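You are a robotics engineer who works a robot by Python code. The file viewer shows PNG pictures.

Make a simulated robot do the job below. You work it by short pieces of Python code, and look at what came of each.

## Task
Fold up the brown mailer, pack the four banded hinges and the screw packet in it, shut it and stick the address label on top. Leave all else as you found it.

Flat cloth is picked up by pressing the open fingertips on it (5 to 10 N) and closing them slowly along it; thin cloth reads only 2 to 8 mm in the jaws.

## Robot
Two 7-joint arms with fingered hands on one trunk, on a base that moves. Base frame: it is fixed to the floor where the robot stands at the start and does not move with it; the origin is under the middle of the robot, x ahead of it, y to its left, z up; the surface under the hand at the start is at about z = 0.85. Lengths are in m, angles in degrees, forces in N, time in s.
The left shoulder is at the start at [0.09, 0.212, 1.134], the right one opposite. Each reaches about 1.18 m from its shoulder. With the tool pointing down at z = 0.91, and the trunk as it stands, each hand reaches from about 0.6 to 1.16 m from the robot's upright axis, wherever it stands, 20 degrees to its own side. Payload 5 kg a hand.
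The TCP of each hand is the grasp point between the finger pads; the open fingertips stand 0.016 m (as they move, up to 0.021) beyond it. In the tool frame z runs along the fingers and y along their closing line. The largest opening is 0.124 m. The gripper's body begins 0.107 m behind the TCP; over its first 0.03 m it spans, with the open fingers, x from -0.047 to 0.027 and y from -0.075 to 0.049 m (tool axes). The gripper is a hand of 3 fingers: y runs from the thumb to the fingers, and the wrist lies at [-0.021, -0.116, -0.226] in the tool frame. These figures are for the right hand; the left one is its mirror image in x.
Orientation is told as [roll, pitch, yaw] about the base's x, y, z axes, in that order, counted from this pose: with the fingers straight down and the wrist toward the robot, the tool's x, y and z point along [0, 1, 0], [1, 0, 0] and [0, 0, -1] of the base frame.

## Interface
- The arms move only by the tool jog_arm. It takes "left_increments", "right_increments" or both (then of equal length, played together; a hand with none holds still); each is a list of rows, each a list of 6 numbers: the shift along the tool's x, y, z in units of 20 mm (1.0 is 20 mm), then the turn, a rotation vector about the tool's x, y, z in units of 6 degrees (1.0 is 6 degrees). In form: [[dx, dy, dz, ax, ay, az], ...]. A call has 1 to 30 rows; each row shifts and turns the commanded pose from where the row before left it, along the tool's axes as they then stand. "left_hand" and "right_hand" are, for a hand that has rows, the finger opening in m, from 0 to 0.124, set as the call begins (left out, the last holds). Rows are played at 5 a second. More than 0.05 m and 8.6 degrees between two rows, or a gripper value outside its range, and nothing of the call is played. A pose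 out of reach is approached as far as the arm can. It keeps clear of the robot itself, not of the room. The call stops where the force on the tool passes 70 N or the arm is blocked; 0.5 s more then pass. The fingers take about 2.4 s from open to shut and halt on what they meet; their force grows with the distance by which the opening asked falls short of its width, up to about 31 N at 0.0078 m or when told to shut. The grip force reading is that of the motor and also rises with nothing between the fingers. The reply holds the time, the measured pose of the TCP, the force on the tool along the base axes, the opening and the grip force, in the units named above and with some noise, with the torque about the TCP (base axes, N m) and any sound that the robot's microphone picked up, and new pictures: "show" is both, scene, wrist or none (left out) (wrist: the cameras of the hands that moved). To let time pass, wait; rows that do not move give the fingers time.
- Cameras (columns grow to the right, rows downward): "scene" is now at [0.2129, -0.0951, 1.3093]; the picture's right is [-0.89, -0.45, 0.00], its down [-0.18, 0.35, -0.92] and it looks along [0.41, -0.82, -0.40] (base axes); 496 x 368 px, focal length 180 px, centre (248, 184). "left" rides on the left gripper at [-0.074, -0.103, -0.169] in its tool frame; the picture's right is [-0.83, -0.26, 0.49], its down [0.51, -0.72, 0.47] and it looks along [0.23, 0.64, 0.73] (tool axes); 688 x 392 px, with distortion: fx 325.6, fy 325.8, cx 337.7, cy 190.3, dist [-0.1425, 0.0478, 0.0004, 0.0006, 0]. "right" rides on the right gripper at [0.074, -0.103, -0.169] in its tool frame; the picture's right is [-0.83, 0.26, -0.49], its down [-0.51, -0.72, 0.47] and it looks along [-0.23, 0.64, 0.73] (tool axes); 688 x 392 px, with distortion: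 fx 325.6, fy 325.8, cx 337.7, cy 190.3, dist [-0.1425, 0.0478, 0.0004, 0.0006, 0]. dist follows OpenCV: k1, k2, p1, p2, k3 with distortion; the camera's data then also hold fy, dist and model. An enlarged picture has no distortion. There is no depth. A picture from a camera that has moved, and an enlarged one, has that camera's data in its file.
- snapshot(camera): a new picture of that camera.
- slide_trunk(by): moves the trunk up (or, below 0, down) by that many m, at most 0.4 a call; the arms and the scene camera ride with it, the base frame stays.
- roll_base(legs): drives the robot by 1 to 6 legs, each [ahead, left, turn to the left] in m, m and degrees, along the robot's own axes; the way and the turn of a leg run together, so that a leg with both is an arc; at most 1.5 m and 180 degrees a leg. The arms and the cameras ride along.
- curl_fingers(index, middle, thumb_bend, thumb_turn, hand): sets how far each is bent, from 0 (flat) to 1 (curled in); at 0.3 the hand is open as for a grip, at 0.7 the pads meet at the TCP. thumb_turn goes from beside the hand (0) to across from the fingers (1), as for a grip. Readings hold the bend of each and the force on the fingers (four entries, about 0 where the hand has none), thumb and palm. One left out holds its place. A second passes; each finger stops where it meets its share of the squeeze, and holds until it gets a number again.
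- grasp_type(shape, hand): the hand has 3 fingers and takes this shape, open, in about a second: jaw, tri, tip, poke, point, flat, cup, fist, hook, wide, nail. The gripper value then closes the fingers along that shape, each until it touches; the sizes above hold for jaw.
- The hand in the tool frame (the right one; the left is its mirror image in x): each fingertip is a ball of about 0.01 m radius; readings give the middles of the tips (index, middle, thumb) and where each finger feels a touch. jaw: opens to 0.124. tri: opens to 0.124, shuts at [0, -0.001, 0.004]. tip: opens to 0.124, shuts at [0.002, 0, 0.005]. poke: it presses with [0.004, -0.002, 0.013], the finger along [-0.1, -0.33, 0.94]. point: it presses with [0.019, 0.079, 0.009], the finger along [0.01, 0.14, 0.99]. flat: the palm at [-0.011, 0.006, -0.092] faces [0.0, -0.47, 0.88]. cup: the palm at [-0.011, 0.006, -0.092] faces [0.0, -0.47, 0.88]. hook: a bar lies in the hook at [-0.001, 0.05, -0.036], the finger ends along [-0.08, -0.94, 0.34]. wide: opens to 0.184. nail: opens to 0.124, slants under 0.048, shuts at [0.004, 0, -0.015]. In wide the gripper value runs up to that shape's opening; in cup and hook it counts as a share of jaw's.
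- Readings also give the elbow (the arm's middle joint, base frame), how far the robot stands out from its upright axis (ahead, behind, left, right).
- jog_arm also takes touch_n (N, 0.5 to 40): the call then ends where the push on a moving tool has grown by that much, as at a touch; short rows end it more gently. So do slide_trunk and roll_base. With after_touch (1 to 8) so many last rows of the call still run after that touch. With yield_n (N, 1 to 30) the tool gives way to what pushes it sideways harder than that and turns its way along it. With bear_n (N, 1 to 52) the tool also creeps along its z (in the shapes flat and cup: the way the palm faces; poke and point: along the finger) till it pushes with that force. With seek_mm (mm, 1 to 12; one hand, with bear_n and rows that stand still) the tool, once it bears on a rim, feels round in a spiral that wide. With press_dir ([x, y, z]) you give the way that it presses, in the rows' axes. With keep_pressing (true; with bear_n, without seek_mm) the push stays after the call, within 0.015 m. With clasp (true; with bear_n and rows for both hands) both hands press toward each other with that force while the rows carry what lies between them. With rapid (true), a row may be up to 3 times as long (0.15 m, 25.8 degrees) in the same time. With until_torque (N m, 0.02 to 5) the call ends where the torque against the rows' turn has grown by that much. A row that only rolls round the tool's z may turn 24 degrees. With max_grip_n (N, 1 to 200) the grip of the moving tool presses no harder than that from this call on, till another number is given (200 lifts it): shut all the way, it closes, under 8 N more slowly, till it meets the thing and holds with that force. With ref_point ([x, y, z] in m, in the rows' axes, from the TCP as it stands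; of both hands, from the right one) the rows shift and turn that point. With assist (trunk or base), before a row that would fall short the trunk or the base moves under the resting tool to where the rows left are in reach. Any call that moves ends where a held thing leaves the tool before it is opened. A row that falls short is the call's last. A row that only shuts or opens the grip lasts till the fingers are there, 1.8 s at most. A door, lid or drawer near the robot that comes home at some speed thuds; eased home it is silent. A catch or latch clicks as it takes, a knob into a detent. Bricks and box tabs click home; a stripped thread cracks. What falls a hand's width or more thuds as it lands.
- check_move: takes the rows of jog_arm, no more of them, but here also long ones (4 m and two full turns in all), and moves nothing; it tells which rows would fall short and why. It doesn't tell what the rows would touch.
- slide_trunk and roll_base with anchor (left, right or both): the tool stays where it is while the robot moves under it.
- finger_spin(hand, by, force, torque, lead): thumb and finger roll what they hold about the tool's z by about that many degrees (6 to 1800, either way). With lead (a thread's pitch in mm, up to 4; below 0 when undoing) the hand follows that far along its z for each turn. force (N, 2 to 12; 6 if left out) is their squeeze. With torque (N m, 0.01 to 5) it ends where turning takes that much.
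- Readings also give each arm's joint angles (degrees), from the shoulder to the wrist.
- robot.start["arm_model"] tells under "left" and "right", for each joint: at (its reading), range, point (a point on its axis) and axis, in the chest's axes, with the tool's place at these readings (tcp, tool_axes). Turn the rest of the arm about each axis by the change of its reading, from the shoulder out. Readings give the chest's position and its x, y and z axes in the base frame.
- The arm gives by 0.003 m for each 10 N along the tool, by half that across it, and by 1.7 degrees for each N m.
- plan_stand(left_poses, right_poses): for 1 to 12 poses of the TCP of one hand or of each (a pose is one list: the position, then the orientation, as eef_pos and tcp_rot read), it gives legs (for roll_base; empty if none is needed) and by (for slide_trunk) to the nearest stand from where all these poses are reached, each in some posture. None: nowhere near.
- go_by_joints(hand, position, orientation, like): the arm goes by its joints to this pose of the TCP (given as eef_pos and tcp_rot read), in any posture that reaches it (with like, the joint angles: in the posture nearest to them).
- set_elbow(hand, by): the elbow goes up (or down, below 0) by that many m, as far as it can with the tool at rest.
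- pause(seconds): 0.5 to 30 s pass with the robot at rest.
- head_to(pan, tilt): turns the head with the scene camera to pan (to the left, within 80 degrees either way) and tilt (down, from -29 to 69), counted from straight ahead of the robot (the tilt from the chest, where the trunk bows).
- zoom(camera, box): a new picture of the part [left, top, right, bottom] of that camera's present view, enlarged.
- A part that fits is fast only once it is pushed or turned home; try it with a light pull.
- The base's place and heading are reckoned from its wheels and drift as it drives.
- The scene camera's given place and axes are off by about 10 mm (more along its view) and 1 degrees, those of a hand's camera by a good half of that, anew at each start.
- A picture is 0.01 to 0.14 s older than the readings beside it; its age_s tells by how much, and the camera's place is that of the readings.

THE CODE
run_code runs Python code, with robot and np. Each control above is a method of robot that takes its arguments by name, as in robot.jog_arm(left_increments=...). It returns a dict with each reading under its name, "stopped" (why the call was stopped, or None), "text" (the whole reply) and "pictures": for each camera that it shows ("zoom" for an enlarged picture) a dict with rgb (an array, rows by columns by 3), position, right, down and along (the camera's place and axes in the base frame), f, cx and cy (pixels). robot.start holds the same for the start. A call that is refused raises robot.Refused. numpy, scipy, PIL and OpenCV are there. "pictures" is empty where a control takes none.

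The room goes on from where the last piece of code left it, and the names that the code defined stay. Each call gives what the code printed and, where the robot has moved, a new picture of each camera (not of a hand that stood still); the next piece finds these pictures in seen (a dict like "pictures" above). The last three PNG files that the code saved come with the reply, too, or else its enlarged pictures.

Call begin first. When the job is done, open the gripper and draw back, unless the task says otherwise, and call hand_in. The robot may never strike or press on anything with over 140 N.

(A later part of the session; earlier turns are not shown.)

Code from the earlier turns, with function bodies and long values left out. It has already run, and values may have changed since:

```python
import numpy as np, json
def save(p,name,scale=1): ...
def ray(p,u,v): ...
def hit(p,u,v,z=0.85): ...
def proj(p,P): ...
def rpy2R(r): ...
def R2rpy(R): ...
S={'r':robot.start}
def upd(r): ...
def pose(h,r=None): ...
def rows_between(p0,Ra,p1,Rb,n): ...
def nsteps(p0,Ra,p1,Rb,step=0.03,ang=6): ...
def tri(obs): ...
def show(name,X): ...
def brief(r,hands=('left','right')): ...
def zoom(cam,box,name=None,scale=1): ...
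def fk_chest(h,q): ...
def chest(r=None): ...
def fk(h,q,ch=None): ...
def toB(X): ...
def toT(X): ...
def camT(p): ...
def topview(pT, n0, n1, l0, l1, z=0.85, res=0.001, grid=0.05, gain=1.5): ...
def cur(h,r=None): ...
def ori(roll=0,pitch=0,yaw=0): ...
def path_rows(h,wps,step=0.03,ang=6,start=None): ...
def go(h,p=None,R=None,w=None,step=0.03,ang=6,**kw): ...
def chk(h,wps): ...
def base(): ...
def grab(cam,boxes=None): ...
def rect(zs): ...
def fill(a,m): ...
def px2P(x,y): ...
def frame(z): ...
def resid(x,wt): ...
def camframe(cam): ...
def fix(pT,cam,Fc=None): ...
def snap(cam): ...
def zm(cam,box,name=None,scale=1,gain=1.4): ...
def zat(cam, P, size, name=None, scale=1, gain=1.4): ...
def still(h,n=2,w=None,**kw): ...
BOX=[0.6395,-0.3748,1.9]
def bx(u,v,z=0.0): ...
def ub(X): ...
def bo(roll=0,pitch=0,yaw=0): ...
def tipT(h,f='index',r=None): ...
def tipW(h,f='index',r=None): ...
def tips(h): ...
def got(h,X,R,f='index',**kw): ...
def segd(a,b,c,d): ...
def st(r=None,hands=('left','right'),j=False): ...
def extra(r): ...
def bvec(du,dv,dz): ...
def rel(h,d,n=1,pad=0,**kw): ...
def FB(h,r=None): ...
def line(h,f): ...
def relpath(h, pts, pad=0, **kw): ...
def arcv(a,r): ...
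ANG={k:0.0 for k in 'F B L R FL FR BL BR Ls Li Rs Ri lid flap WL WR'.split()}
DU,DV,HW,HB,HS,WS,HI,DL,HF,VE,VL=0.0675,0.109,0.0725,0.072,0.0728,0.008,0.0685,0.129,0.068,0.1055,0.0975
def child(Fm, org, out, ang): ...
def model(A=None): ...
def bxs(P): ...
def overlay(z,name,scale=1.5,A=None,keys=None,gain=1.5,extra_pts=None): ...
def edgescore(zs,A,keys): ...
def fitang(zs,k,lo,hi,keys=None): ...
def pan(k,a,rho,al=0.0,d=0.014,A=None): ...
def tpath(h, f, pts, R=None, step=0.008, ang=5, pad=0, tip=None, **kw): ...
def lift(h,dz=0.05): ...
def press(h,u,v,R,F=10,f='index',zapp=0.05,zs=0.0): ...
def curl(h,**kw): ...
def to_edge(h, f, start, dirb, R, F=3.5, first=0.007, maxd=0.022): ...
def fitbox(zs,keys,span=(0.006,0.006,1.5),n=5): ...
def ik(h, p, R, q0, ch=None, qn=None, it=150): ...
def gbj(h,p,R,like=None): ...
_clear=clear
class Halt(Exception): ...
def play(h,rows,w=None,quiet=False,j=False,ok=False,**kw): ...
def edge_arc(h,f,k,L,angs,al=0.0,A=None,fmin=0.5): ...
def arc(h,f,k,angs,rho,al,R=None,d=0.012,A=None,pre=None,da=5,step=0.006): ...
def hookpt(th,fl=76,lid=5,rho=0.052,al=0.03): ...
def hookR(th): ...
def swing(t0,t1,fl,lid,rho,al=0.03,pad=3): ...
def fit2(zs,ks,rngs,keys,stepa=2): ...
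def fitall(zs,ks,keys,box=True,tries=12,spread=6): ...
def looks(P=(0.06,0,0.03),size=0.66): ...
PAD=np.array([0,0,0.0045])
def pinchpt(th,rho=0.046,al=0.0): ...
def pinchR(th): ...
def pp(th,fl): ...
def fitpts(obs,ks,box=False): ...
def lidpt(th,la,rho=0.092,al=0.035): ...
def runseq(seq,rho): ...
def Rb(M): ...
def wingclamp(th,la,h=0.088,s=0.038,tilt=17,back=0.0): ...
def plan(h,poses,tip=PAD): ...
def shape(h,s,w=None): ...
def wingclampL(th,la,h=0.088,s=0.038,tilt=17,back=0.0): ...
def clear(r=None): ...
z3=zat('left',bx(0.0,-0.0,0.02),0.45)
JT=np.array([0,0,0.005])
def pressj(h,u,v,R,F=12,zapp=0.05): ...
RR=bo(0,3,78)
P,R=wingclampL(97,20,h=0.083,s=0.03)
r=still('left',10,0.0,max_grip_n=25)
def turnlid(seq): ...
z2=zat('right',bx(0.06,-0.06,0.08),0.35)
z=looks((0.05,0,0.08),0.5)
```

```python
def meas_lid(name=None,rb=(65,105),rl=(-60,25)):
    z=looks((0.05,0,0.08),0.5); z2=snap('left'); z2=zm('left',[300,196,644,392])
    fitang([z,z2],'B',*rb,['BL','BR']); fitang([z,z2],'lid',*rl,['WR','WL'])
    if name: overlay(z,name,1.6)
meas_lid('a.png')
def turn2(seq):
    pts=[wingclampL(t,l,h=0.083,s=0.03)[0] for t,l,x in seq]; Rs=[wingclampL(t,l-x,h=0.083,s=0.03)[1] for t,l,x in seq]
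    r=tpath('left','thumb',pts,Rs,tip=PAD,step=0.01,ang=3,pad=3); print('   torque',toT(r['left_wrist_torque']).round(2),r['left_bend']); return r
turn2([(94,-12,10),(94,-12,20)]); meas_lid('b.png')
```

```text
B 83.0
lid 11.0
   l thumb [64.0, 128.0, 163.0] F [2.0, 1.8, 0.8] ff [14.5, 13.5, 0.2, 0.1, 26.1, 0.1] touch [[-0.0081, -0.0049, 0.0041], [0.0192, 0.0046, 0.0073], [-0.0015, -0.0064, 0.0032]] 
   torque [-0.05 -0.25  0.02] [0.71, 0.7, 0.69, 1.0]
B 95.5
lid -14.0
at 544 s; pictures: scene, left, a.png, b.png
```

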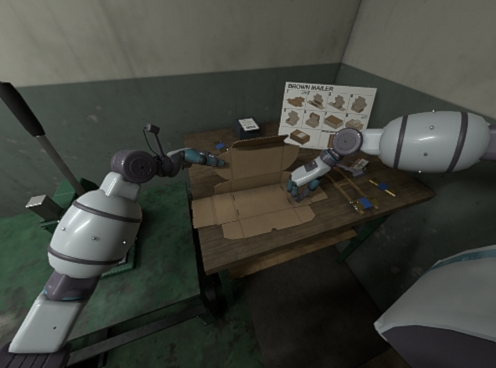

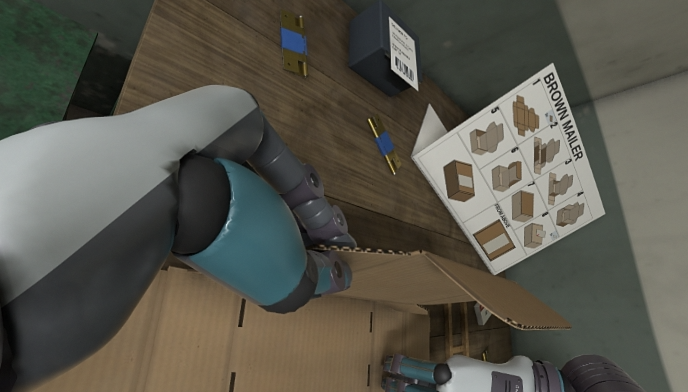

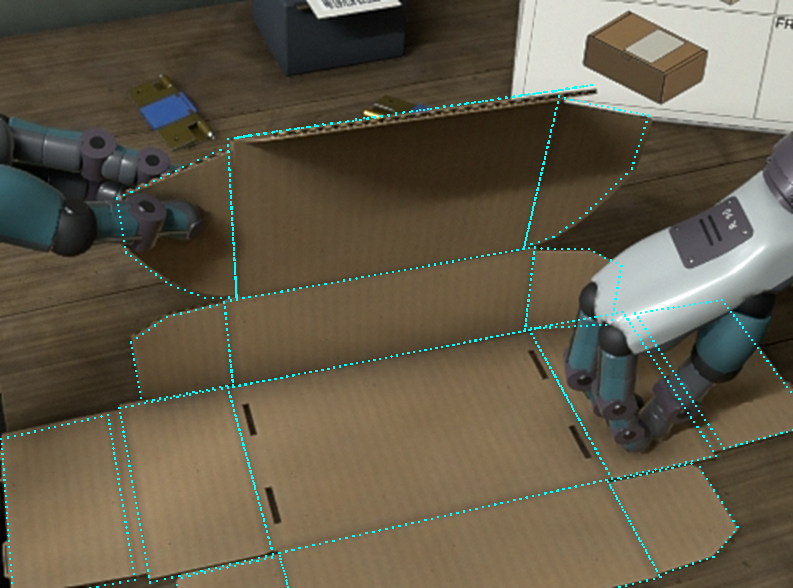

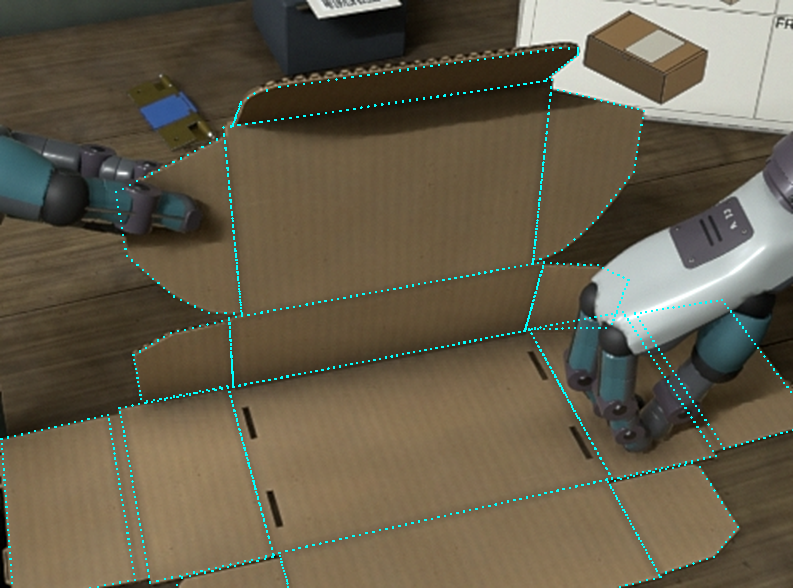

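```python
turn2([(94,-20,20),(94,-28,19),(94,-34,18)]); st(j=True); meas_lid()
turn2([(94,-42,17),(94,-52,16)]); st(j=True); meas_lid('a.png')
turn2([(93,-42,8),(93,-32,0)])
r=still('left',6,0.06)
P,R=wingclampL(93,-32,h=0.083,s=0.03,back=0.06); tpath('left','thumb',[P],R,tip=PAD,step=0.015,pad=2); st(j=True)
meas_lid('b.png')
```

```text
l thumb [96.6, 127.8, 156.8] F [3.1, 5.0, 2.2] ff [15.4, 13.0, 0.0, 0.0, 27.5, 0.1] touch [[-0.0088, -0.0058, 0.0049], [0.0181, 0.0026, 0.0078], [-0.0031, -0.0077, 0.0032]] 
   torque [-0.02 -0.24  0.  ] [0.71, 0.7, 0.68, 1.0]
t=546.7
  l p=[0.7629, -0.2446, 0.9957] rpy=[-73.4, 48.0, -1.6] F=[1.5, 4.8, 2.1] w=0.0000 gf=24.9 el=[0.37, 0.19, 0.94] j=[71.0, 13.0, -42.0, 91.0, 74.0, -74.0, 89.0] ff=[15.4, 13.0, 0.0, 0.0, 27.5, 0.1]
  r p=[0.6093, -0.516, 0.8683] rpy=[-0.1, 3.0, 76.5] F=[-1.1, -0.3, 11.2] w=0.0001 gf=5.7 el=[0.26, -0.85, 1.26] j=[69.0, 93.0, -66.0, 116.0, 111.0, -45.0, -55.0] ff=[18.0, 0.1, 0.0, 0.0, 0.0, 0.0]
  clear {'lever': 0.18, 'press': 0.2, 'shelf': 0.155, 'elbz': 0.201}
B 93.0
lid -30.0
   l thumb [121.1, 129.2, 142.0] F [4.0, 6.0, 3.9] ff [15.7, 12.4, 0.0, 0.0, 28.0, 0.1] touch [[-0.0093, -0.0055, 0.0052], [0.0171, 0.0028, 0.0067], [-0.0035, -0.007, 0.0026]] 
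   torque [-0.1  -0.21  0.05] [0.71, 0.7, 0.68, 1.0]
t=548.8
  l p=[0.7841, -0.2436, 0.9786] rpy=[-73.1, 64.3, -1.1] F=[3.6, 7.1, 4.0] w=0.0000 gf=25.0 el=[0.4, 0.16, 0.96] j=[75.0, 9.0, -42.0, 80.0, 80.0, -82.0, 95.0] ff=[15.7, 12.4, 0.0, 0.0, 28.0, 0.1]
  r p=[0.6091, -0.5161, 0.8683] rpy=[-0.1, 3.0, 76.5] F=[0.5, -1.7, 10.5] w=0.0001 gf=6.1 el=[0.26, -0.85, 1.26] j=[69.0, 93.0, -66.0, 116.0, 111.0, -45.0, -55.0] ff=[17.8, 0.0, 0.1, 0.0, 0.1, 0.0]
  clear {'lever': 0.163, 'press': 0.191, 'shelf': 0.156, 'elbz': 0.222}
B 93.0
lid -50.5
   l thumb [95.2, 125.3, 155.6] F [0.7, 1.0, 0.1] ff [18.1, 8.4, 0.0, 0.1, 25.5, 0.0] touch [[-0.0082, -0.0026, 0.0053], [0.0156, -0.0021, 0.0021], [-0.0059, -0.0049, 0.003]] 
   torque [-0.05 -0.09  0.01] [0.71, 0.71, 0.68, 1.0]
   l thumb [77.8, 185.4, 182.3] F [0.0, 0.2, 0.1] ff [0.1, 0.1, 0.1, 0.0, 0.1, 0.0] touch None 
t=556.8
  l p=[0.7718, -0.1874, 1.0125] rpy=[-73.1, 29.3, -1.4] F=[0.2, 0.3, -0.7] w=0.0592 gf=0.0 el=[0.34, 0.23, 0.93] j=[68.0, 18.0, -38.0, 96.0, 72.0, -65.0, 75.0] ff=[0.1, 0.1, 0.1, 0.0, 0.1, 0.0]
  r p=[0.6089, -0.5164, 0.8693] rpy=[-0.1, 3.0, 76.5] F=[-2.2, 0.1, 12.5] w=0.0001 gf=6.6 el=[0.26, -0.85, 1.26] j=[69.0, 93.0, -66.0, 116.0, 111.0, -46.0, -55.0] ff=[18.1, 0.0, 0.1, 0.0, 0.0, 0.0]
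  clear {'lever': 0.148, 'press': 0.171, 'shelf': 0.154, 'elbz': 0.188}
B 92.0
lid -26.0
at 557 s; pictures: scene, left, a.png, b.png
```

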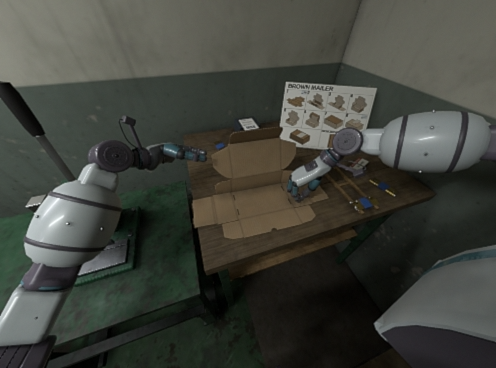

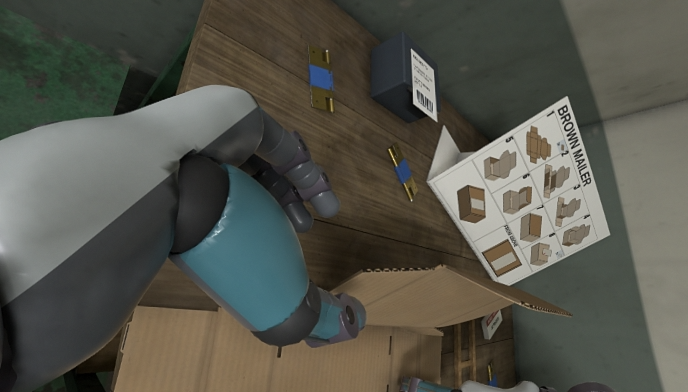

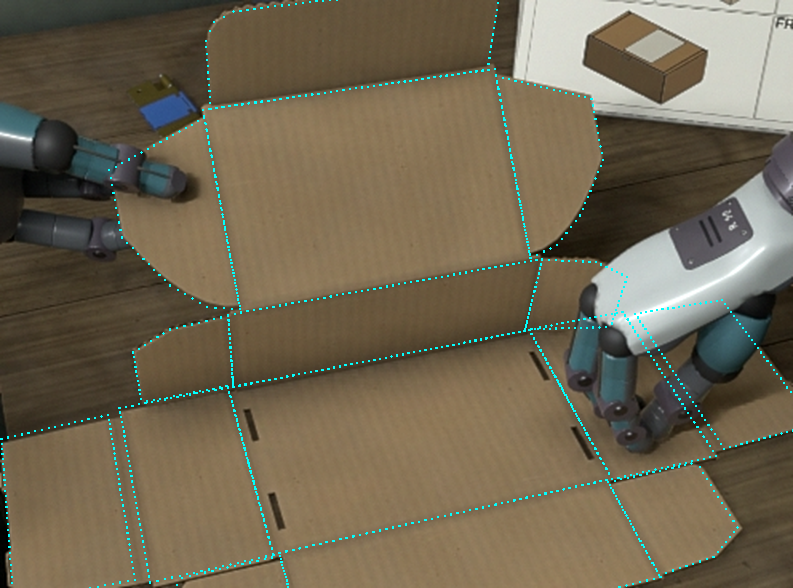

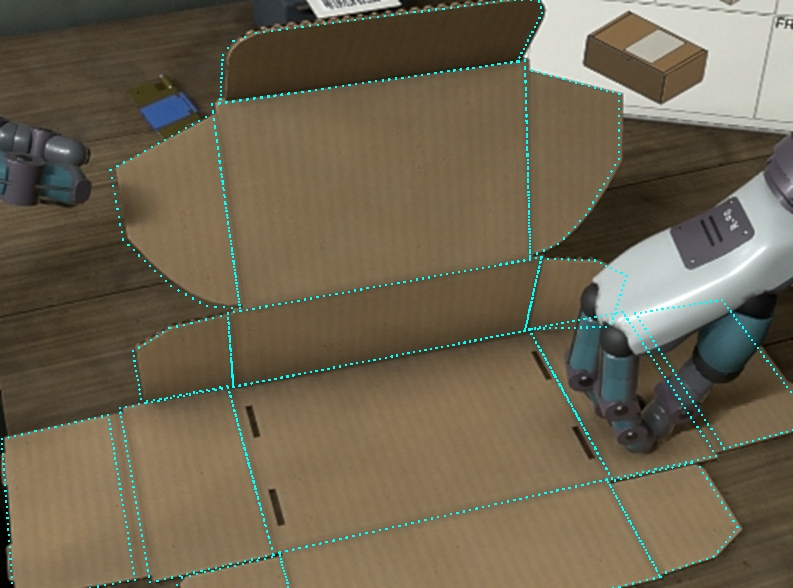

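```python
ANG.update(B=92,lid=-26,flap=47)
tpath('left','thumb',[[-0.02,0.22,0.22],[-0.10,0.18,0.20]],[bo(-40,10,-10),bo(0,0,-35)],tip=PAD,step=0.025); st(j=True)
shape('left','nail',0.046); curl('left',index=1,middle=1)
lift('right',0.015)
RR=bo(0,3,88)
tpath('right','thumb',[[-0.02,-0.10,0.035],[0.01,-0.005,0.025]],RR,tip=JT,step=0.015)
tpath('right','thumb',[[0.04,-0.005,0.022],[0.095,-0.008,0.022]],RR,tip=JT,step=0.006,pad=1)
tpath('right','thumb',[[0.075,-0.02,0.025]],RR,tip=JT,step=0.008,pad=2); st(j=True)
BOX[0]+=0.055
z=looks((0.0,0,0.04),0.66); z3=zat('left',bx(-0.02,0.02,0.0),0.45)
fitbox([z,z3],['F','FL','FR','L','Li'],span=(0.02,0.015,5),n=11); overlay(z,'a.png',1.6); overlay(z3,'c.png',1.2)
```

```text
l thumb [-133.8, 201.6, 199.9] F [0.4, -0.2, 0.0] ff [0.0, 0.0, 0.0, 0.1, 0.0, 0.0] touch None 
t=561.1
  l p=[0.5572, -0.1937, 1.053] rpy=[0.5, 0.1, -36.5] F=[0.4, -0.2, 0.0] w=0.0592 gf=0.0 el=[0.42, 0.28, 1.08] j=[91.0, 24.0, -62.0, 130.0, 55.0, -92.0, 42.0] ff=[0.0, 0.0, 0.0, 0.1, 0.0, 0.0]
  r p=[0.609, -0.5163, 0.8693] rpy=[-0.1, 3.0, 76.5] F=[-1.9, -0.3, 12.3] w=0.0001 gf=5.8 el=[0.26, -0.85, 1.26] j=[70.0, 93.0, -66.0, 116.0, 111.0, -46.0, -55.0] ff=[17.7, 0.0, 0.1, 0.0, 0.0, 0.1]
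  clear {'lever': 0.312, 'press': 0.248, 'shelf': 0.154, 'elbz': 0.34}
   left [[-0.0088, -0.0138, -0.06], [0.0138, -0.0091, -0.0686], [-0.0033, -0.0333, -0.0164]] [0.95, 1.0, 0.45, 1.0] [0.0, 0.1, 0.0, 0.0, 0.1, 0.0]
   r thumb [11.0, -8.4, 28.0] F [0.8, 0.3, 0.1] ff [0.0, 0.0, 0.0, 0.0, 0.0, 0.0] touch None 
   r thumb [95.5, -16.4, 23.3] F [0.6, -0.3, -0.2] ff [0.0, 0.2, 0.0, 0.0, 0.1, 0.1] touch None 
   r thumb [76.6, -25.3, 26.8] F [-0.1, 0.1, -0.2] ff [0.0, 0.1, 0.1, 0.0, 0.0, 0.0] touch None 
t=577.2
  l p=[0.559, -0.1933, 1.0531] rpy=[0.3, 0.1, -36.5] F=[1.0, -0.1, 0.8] w=0.0457 gf=0.1 el=[0.42, 0.28, 1.08] j=[91.0, 24.0, -62.0, 130.0, 55.0, -92.0, 42.0] ff=[0.1, 0.0, 0.0, 0.0, 0.0, 0.0]
  r p=[0.7287, -0.3945, 0.8788] rpy=[0.1, 2.8, 86.9] F=[-0.6, -0.7, 0.5] w=0.0001 gf=5.2 el=[0.4, -0.77, 1.15] j=[78.0, 70.0, -60.0, 103.0, 103.0, -63.0, -51.0] ff=[0.0, 0.1, 0.1, 0.0, 0.0, 0.0]
  clear {'lever': 0.311, 'press': 0.247, 'shelf': 0.212, 'elbz': 0.296}
BOX [0.7069, -0.3761, -7.84]
at 580 s; pictures: scene, right, left, a.png, c.png
```

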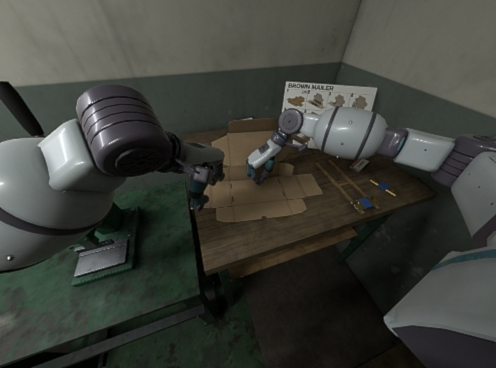

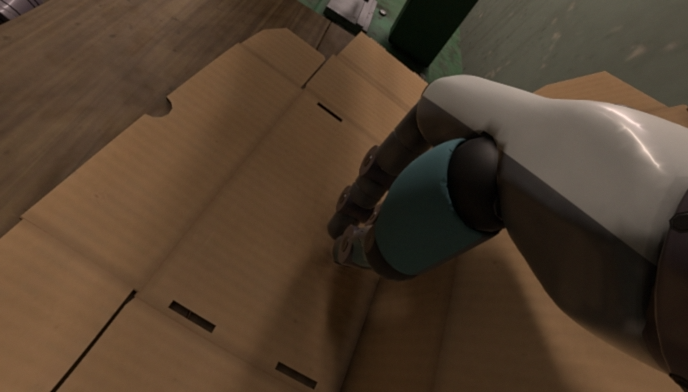

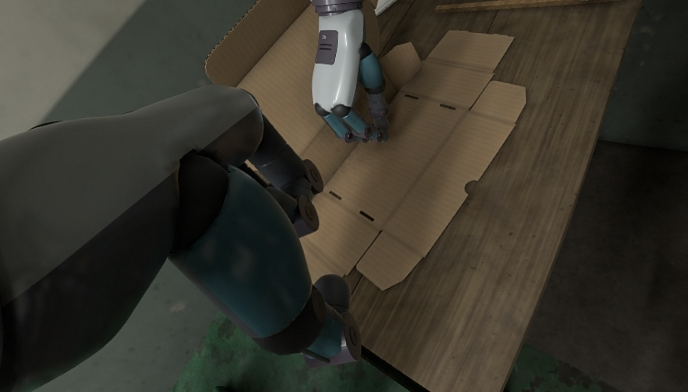

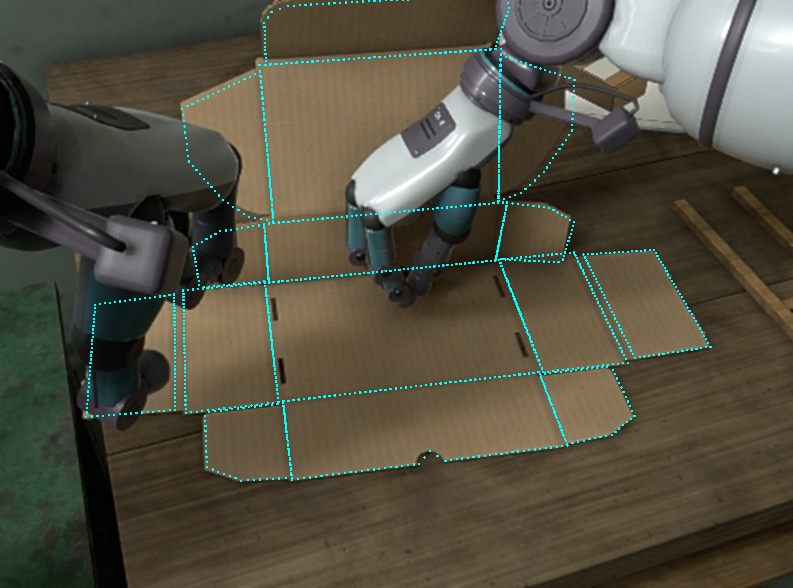

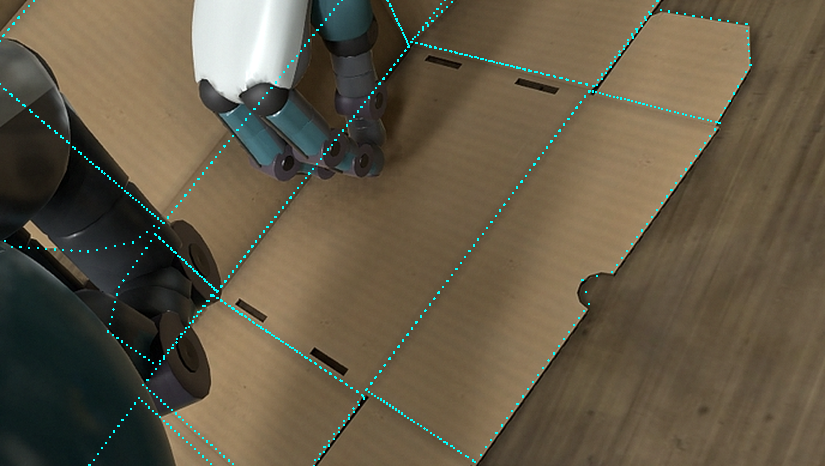

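```python
RR=bo(0,3,88)
pressj('right',0.02,-0.055,RR,20,zapp=0.03)
RL=bo(0,0,-10)
tpath('left','thumb',[[-0.165,0.06,0.08]],RL,step=0.025,pad=1); st(j=True)
z=looks((0.0,0,0.04),0.66); z3=zat('left',bx(-0.1,-0.05,0.0),0.35)
fitbox([z,z3],['F','FR','R','Ri'],span=(0.005,0.005,1.5),n=5); overlay(z3,'c.png',1.2)
to_edge('left','thumb',(-0.162,0.05),(1,0),RL,F=6.5,maxd=0.026)
```

```text
r thumb [19.4, -60.1, 22.6] F [-0.2, -0.2, 0.1] ff [0.0, 0.1, 0.0, 0.0, 0.0, 0.1] touch None 
   r thumb [20.8, -60.1, 16.3] F [1.0, 0.6, 14.0] ff [23.2, 0.0, 0.1, 0.0, 0.0, 0.0] touch [[0.011, 0.0048, 0.0125], None, None] 
   l thumb [-164.5, 60.8, 78.6] F [0.4, -0.0, 0.1] ff [0.0, 0.0, 0.1, 0.0, 0.0, 0.0] touch None 
t=588.9
  l p=[0.585, -0.3006, 0.9116] rpy=[-0.2, -0.3, -18.0] F=[0.4, -0.1, 0.1] w=0.0457 gf=0.1 el=[0.43, 0.17, 0.99] j=[82.0, 11.0, -76.0, 119.0, 29.0, -94.0, 61.0] ff=[0.0, 0.0, 0.1, 0.0, 0.0, 0.0]
  r p=[0.7191, -0.4319, 0.8683] rpy=[-0.1, 2.6, 80.1] F=[1.8, 0.0, 20.3] w=0.0001 gf=6.1 el=[0.37, -0.79, 1.16] j=[76.0, 75.0, -61.0, 104.0, 103.0, -58.0, -49.0] ff=[22.7, 0.0, 0.0, 0.0, 0.0, 0.0]
  clear {'lever': 0.291, 'press': 0.248, 'shelf': 0.2, 'elbz': 0.252}
BOX [0.7061, -0.374, -7.59]
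   l thumb [-160.9, 50.9, 19.3] F [0.6, 0.2, -0.5] ff [0.0, 0.0, 0.1, 0.0, 0.0, 0.0] touch None 
   l thumb [-162.3, 50.3, 11.2] F [-0.4, -0.8, 1.1] ff [0.0, 0.0, 0.1, 0.1, 0.6, 0.0] touch [None, None, [-0.0103, -0.0275, -0.0043]] STOP
   l thumb [-155.1, 50.1, 11.8] F [-0.4, -0.1, 0.9] ff [0.0, 0.0, 0.1, 0.0, 2.5, 0.1] touch [None, None, [-0.0091, -0.0283, -0.0059]] 
   l thumb [-153.7, 50.4, 10.3] F [-0.1, 0.1, 1.5] ff [0.1, 0.0, 0.1, 0.1, 2.5, 0.1] touch [None, None, [-0.0081, -0.0281, -0.0059]] 
   l thumb [-152.5, 50.2, 13.6] F [-0.5, -0.0, 1.5] ff [0.1, 0.0, 0.1, 0.0, 1.0, 0.1] touch [None, None, [-0.0102, -0.0266, -0.0053]] 
   l thumb [-148.9, 50.2, 11.7] F [-0.7, 0.1, 1.8] ff [0.0, 0.0, 0.0, 0.0, 0.9, 0.0] touch [None, None, [-0.0101, -0.0279, -0.005]] 
   l thumb [-148.6, 51.3, 11.8] F [-0.5, 0.3, 1.5] ff [0.0, 0.0, 0.0, 0.0, 0.5, 0.0] touch [None, None, [-0.0098, -0.0274, -0.005]] 
   l thumb [-147.6, 51.4, 12.7] F [-1.9, 0.3, 1.7] ff [0.0, 0.0, 0.1, 0.0, 3.0, 0.0] touch [None, None, [-0.0024, -0.0269, -0.0064]] 
   l thumb [-148.6, 50.6, 12.6] F [-4.1, 0.5, 2.0] ff [0.1, 0.0, 0.0, 0.0, 5.0, 0.0] touch [None, None, [-0.0021, -0.0287, -0.0059]] 
   l thumb [-145.2, 50.2, 10.9] F [-6.3, 1.0, 2.1] ff [0.1, 0.0, 0.1, 0.0, 7.1, 0.0] touch [None, None, [-0.0002, -0.0288, -0.0052]] 
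   l thumb [-146.7, 50.5, 11.5] F [-7.9, 1.7, 2.1] ff [0.1, 0.1, 0.0, 0.1, 8.1, 0.0] touch [None, None, [0.0004, -0.0293, -0.005]]
at 603 s; pictures: scene, right, left, c.png
```

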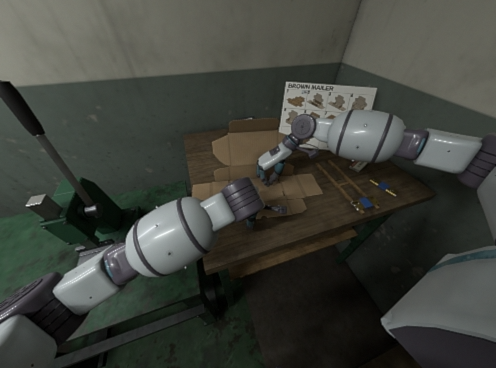

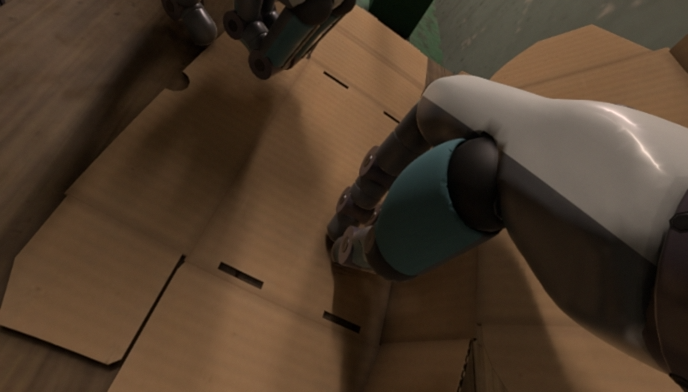

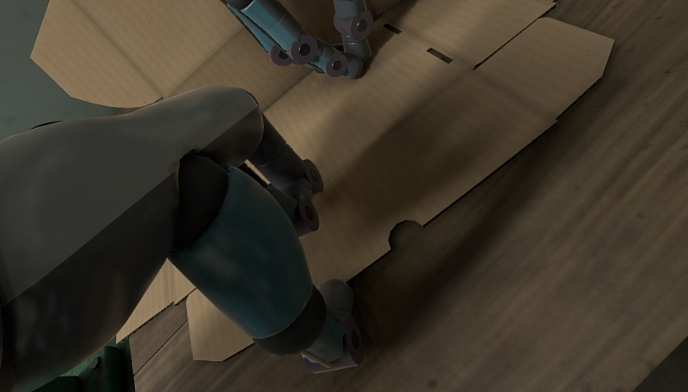

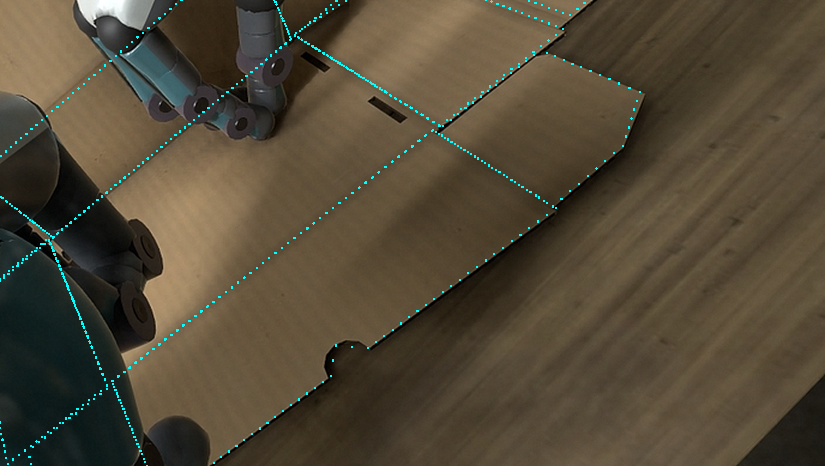

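```python
ok=edge_arc('left','thumb','F',HW,[0,3,7,14,24,35,44,52]); line('right','thumb')
z2=zat('right',bx(-0.1,-0.1,0.02),0.25); fitang([z2],'F',0,70,['FR']); overlay(z2,'a.png',1.2,keys=['F','FR','base'])
```

```text
l thumb [-145.0, 51.1, 14.7] F [-5.4, 1.2, -0.7] ff [0.0, 0.0, 0.1, 0.0, 5.6, 0.1] touch [None, None, [0.0029, -0.0294, -0.0048]] 
   l thumb [-145.8, 51.3, 19.0] F [-5.6, 1.1, -1.0] ff [0.0, 0.0, 0.0, 0.0, 5.7, 0.0] touch [None, None, [0.003, -0.0294, -0.0051]] 
   l thumb [-140.2, 49.6, 29.4] F [-0.5, -0.1, -0.1] ff [0.0, 0.0, 0.0, 0.0, 0.1, 0.0] touch None 
contact lost at 14
   r thumb [21.9, -62.4, 16.2] F [2.3, 1.0, 20.9] ff [22.1, 0.0, 0.1, 0.0, 0.0, 0.0] touch [[0.0114, 0.0048, 0.0114], None, None] 
F 35.0
at 606 s; pictures: scene, left, a.png
```

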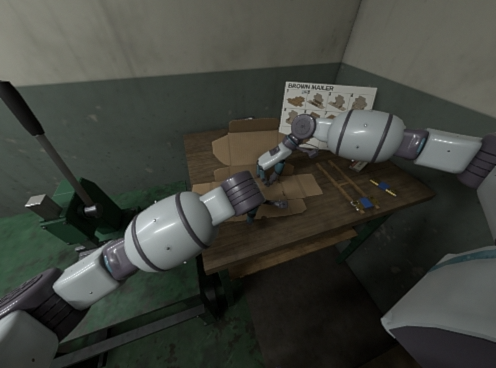

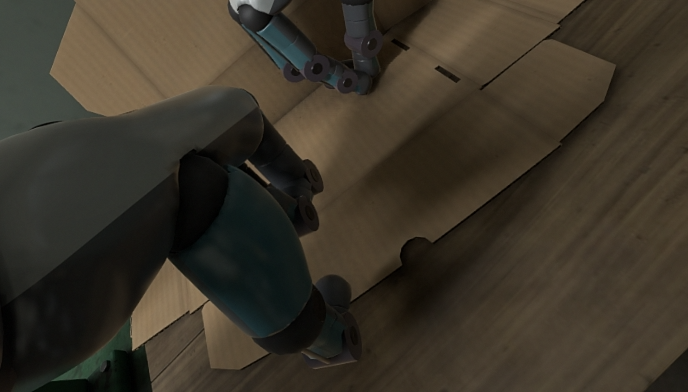

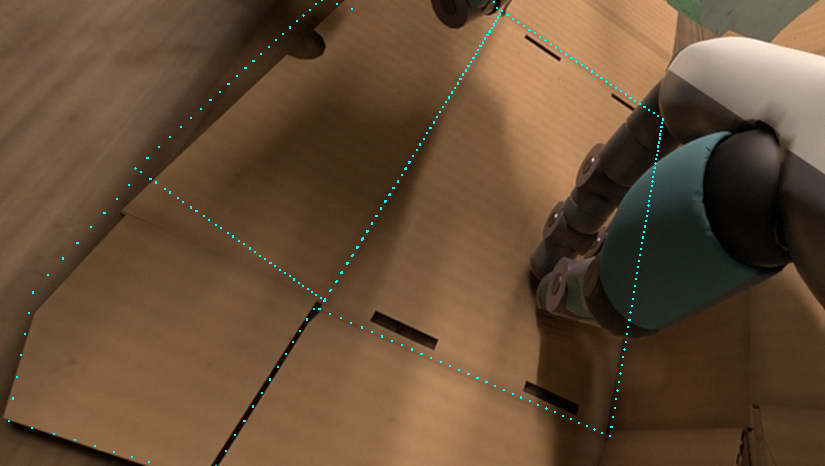

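```python
ANG['F']=0
tpath('left','thumb',[[-0.168,0.04,0.04]],RL,step=0.01,pad=1)
z=looks((0.0,0,0.04),0.66); z3=zat('left',bx(-0.1,-0.05,0.0),0.35); z2=zat('right',bx(-0.08,-0.1,0.0),0.25)
fitbox([z2,z3],['F','FR'],span=(0.005,0.005,1.5),n=5); overlay(z3,'c.png',1.2)
RL=bo(0,0,0)
tpath('left','thumb',[[-0.158,0.035,0.03],[-0.158,0.035,0.018]],RL,step=0.01,pad=1)
r=rel('left',[0,0,-0.014],n=9,touch_n=2,quiet=True)
r=still('left',5,bear_n=6); line('left','thumb')
for d in (0.008,0.003,0.003,0.002,0.002):
    r=rel('left',bvec(d,0,0),n=2,pad=3,quiet=True,bear_n=6); line('left','thumb')
    if -FB('left')[0]>9: break
z2=zat('right',bx(-0.14,0.035,0.005),0.08,'a.png',1.3,gain=2.5)
```

```text
l thumb [-167.7, 40.0, 40.7] F [-0.2, 0.9, 0.9] ff [0.0, 0.0, 0.1, 0.0, 0.1, 0.0] touch None 
BOX [0.7072, -0.3771, -8.42]
   l thumb [-157.2, 36.2, 16.8] F [-0.5, -0.4, -0.4] ff [0.1, 0.0, 0.0, 0.0, 0.0, 0.0] touch None 
   l thumb [-156.7, 36.4, 12.0] F [-0.6, 0.3, 4.6] ff [0.0, 0.0, 0.0, 0.1, 6.8, 0.1] touch [None, None, [-0.0071, -0.0299, -0.006]] 
   l thumb [-148.6, 34.5, 12.4] F [-2.2, 0.4, 6.6] ff [0.0, 0.0, 0.0, 0.1, 6.5, 0.1] touch [None, None, [-0.0078, -0.0292, -0.0063]] 
   l thumb [-148.4, 35.9, 11.6] F [-4.4, 0.7, 6.8] ff [0.1, 0.0, 0.1, 0.1, 9.0, 0.1] touch [None, None, [-0.0064, -0.0281, -0.0058]] 
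   l thumb [-148.0, 35.3, 11.4] F [-8.4, 0.8, 7.2] ff [0.0, 0.0, 0.0, 0.0, 12.9, 0.0] touch [None, None, [-0.003, -0.0287, -0.0059]] 
   l thumb [-147.3, 36.6, 10.3] F [-11.0, 1.1, 6.3] ff [0.0, 0.1, 0.0, 0.0, 14.3, 0.0] touch [None, None, [-0.0015, -0.0296, -0.0049]]
at 617 s; pictures: scene, left, c.png, a.png
```

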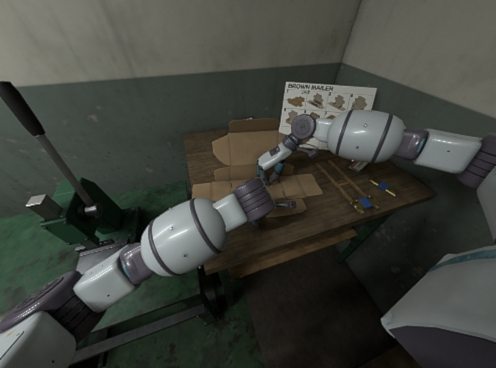

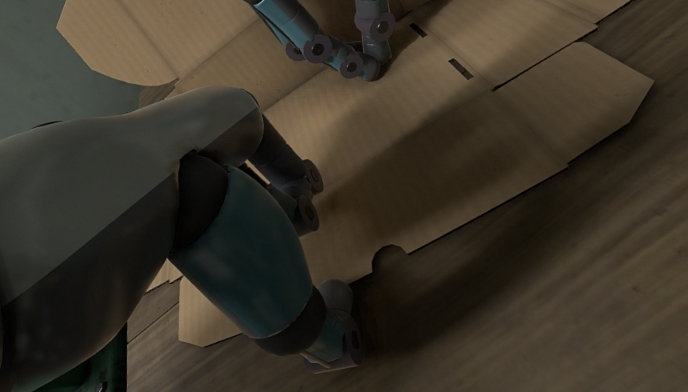

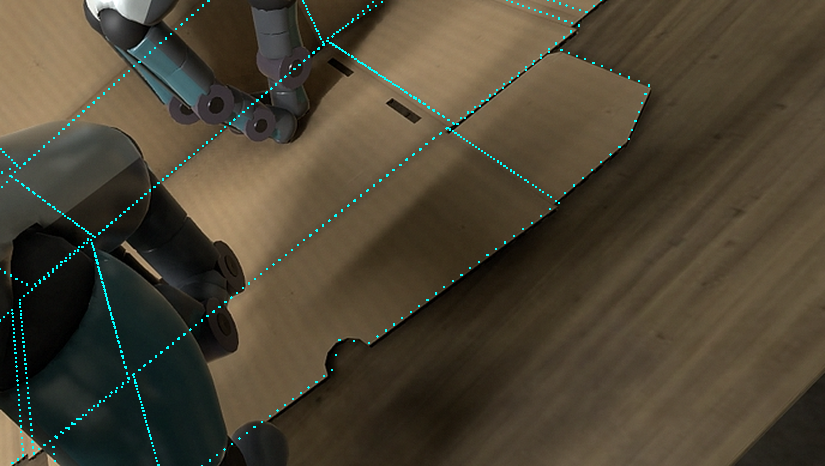

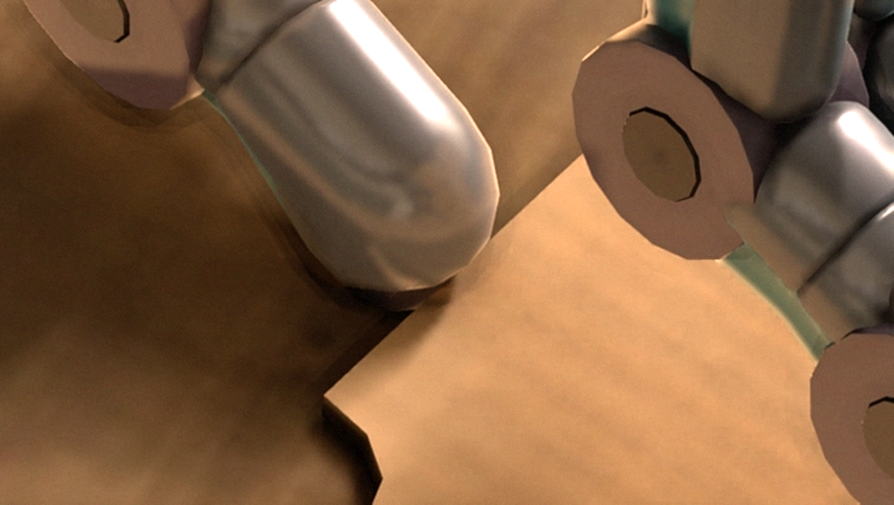

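```python
def edge_arc2(h,f,k,L,angs,Ft,al=0.0,A=None,extra0=0.0):
    for a0,a1 in zip(angs[:-1],angs[1:]):
        Fr=model({**(A or {}),k:a0})[0][k]; Fa=FB(h)@Fr[1]; Fn=-FB(h)@Fr[3]
        dr=float(np.clip((Ft-Fa)*0.0005,-0.001,0.0015))
        n=max(2,int(np.ceil(np.radians(abs(a1-a0))*L/0.003)))
        pts=[pan(k,a,L-dr*i/n,al,d=0.0015,A=A) for i,a in enumerate(np.linspace(a0,a1,n+1))]
        r=relpath(h,pts,pad=3,quiet=True); Fr=model({**(A or {}),k:a1})[0][k]
        print('a',a1,'axial %.1f tang %.1f'%(FB(h)@Fr[1],-FB(h)@Fr[3]),end=''); line(h,f)
        if r[h+'_finger forces'][{'index':0,'middle':1,'thumb':4}[f]]<0.5: print('contact lost at',a1); return False
    return True
r=still('right',4,bear_n=28,keep_pressing=True)
r=rel('left',bvec(0.001,0,0.0025),n=2,pad=3,quiet=True); line('left','thumb')
ok=edge_arc2('left','thumb','F',HW,[0,3,7,11,15,20,26,33,41,50],13); line('right','thumb')
```

```text
l thumb [-146.9, 35.3, 11.5] F [-10.7, 1.1, 2.1] ff [0.0, 0.0, 0.1, 0.0, 11.5, 0.0] touch [None, None, [0.0012, -0.0296, -0.0054]] 
a 3 axial 9.8 tang 1.2   l thumb [-144.9, 35.8, 13.2] F [-9.8, 2.3, -0.7] ff [0.0, 0.0, 0.1, 0.0, 9.9, 0.1] touch [None, None, [0.0048, -0.0301, -0.0033]] 
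a 7 axial 10.8 tang 1.8   l thumb [-144.1, 36.0, 18.9] F [-10.9, 3.1, -0.5] ff [0.1, 0.0, 0.0, 0.0, 10.6, 0.0] touch [None, None, [0.0049, -0.0313, -0.0038]] 
a 11 axial 11.2 tang 2.3   l thumb [-141.0, 35.5, 22.3] F [-11.4, 3.1, -0.1] ff [0.0, 0.0, 0.1, 0.0, 11.7, 0.0] touch [None, None, [0.0042, -0.0316, -0.0032]] 
a 15 axial 10.7 tang 3.2   l thumb [-142.0, 37.7, 28.4] F [-11.2, 4.0, -0.3] ff [0.0, 0.1, 0.0, 0.1, 10.6, 0.0] touch [None, None, [0.005, -0.0307, -0.0029]] 
a 20 axial 12.5 tang 4.1   l thumb [-140.0, 37.4, 34.8] F [-13.2, 4.7, 0.4] ff [0.0, 0.0, 0.0, 0.0, 13.5, 0.0] touch [None, None, [0.0056, -0.0323, -0.0025]] 
a 26 axial 7.3 tang 3.0   l thumb [-125.5, 36.8, 42.7] F [-7.8, 2.6, 0.5] ff [0.1, 0.1, 0.1, 0.0, 0.1, 0.0] touch None 
contact lost at 26
   r thumb [21.4, -59.2, 16.6] F [5.2, -0.3, 28.0] ff [22.0, 0.1, 0.0, 0.1, 19.3, 0.0] touch [[0.011, 0.0052, 0.0124], None, [0.0028, -0.0069, 0.011]]
at 626 s; pictures: scene, left
```

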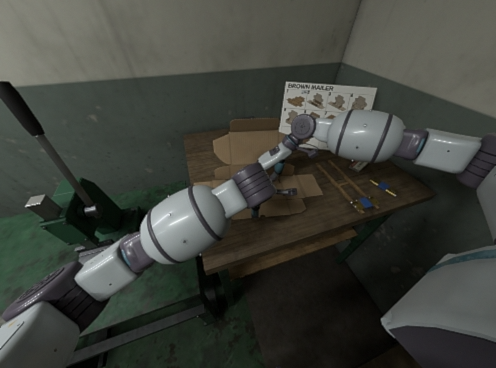

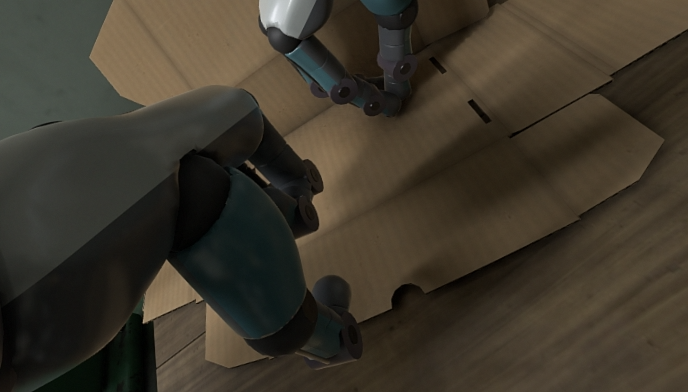

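```python
tpath('left','thumb',[[-0.17,0.036,0.06]],RL,step=0.01,pad=1)
r=still('right',4,bear_n=14,keep_pressing=True)
z=looks((0.0,0,0.04),0.66); z3=zat('left',bx(-0.06,-0.08,0.0),0.4); z2=zat('right',bx(-0.07,-0.08,0.0),0.3)
fitbox([z,z3],['R','Ri','BR'],span=(0.008,0.008,3),n=7)
fitall([z2,z3,z],['F'],['F','FR','R','Ri'],spread=2); overlay(z3,'c.png',1.2); overlay(z2,'b.png',1.2); overlay(z,'a.png',1.5)
```

```text
l thumb [-172.0, 36.5, 60.0] F [0.3, 0.4, 0.2] ff [0.1, 0.0, 0.1, 0.1, 0.1, 0.0] touch None 
BOX [0.7076, -0.3749, -9.31]
BOX [0.7096, -0.3763, -9.62] {'F': -0.6}
at 629 s; pictures: scene, left, c.png, b.png, a.png
```

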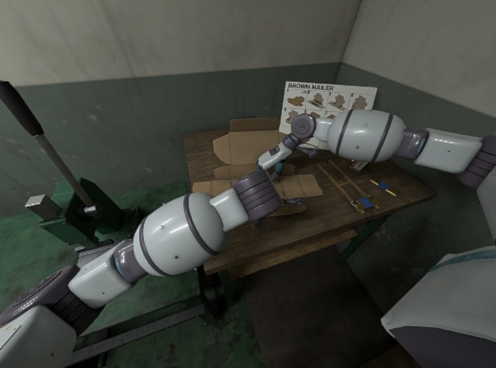

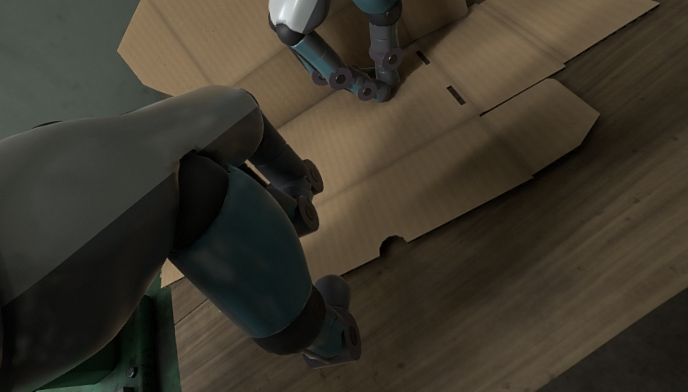

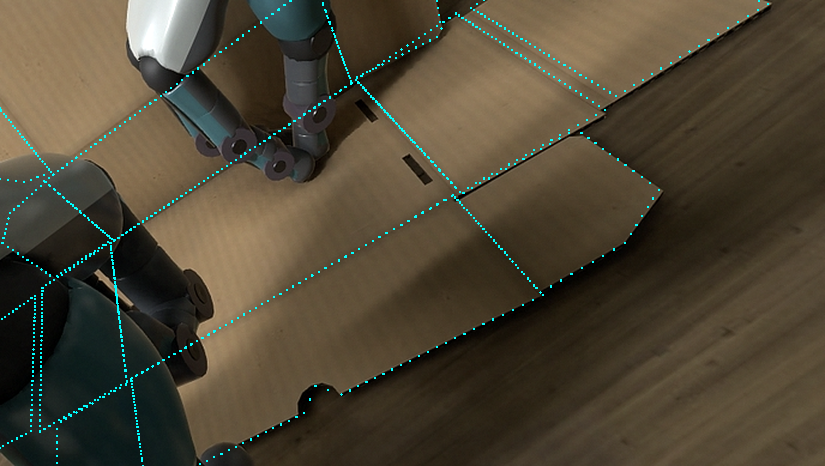

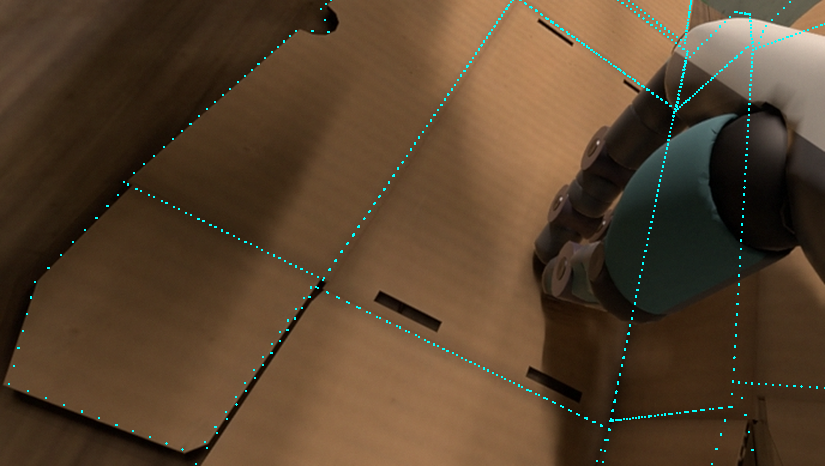

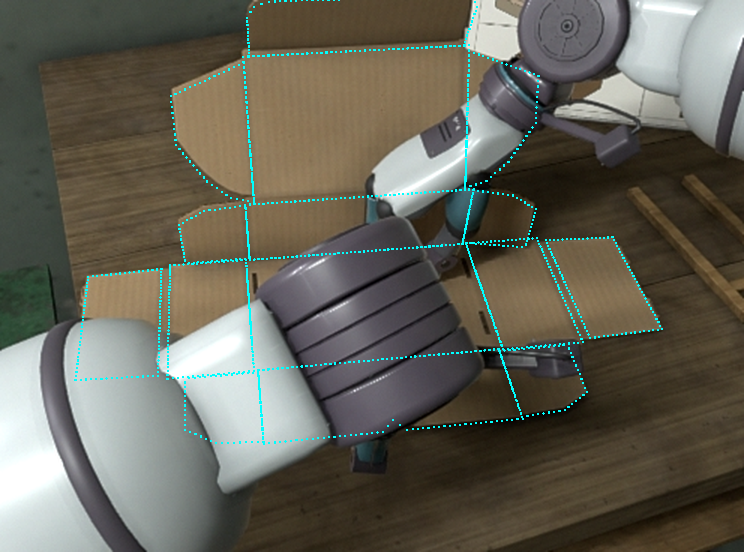

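```python
ANG['F']=0
RL=bo(0,-3,0)
tpath('left','thumb',[[-0.165,0.04,0.03],[-0.165,0.04,0.0165]],RL,step=0.008,pad=1)
lift('right',0.03)
RR=bo(0,3,88)
tpath('right','thumb',[[0.01,-0.06,0.12],[0.02,-0.02,0.215]],RR,tip=JT,step=0.02,pad=1)
tpath('right','thumb',[[0.06,-0.015,0.215],[0.125,-0.015,0.21]],RR,tip=JT,step=0.006,pad=3); line('left','thumb')
z3=zat('left',bx(-0.1,-0.06,0.01),0.3); overlay(z3,'a.png',1.3,gain=2)
z=looks((0.03,0,0.08),0.66); overlay(z,'b.png',1.6)
```

```text
l thumb [-167.0, 39.3, 17.5] F [-0.1, -0.2, -0.4] ff [0.0, 0.0, 0.1, 0.0, 0.0, 0.0] touch None 
   r thumb [22.0, -24.2, 217.3] F [0.1, -0.6, -0.1] ff [0.0, 0.0, 0.0, 0.0, 0.0, 0.0] touch None 
   r thumb [124.5, -24.3, 213.9] F [-0.0, -0.3, -0.3] ff [0.0, 0.1, 0.1, 0.1, 0.0, 0.0] touch None 
   l thumb [-166.5, 39.2, 16.8] F [-0.0, 0.0, 0.1] ff [0.0, 0.0, 0.0, 0.1, 0.0, 0.0] touch None
at 643 s; pictures: scene, right, left, a.png, b.png
```

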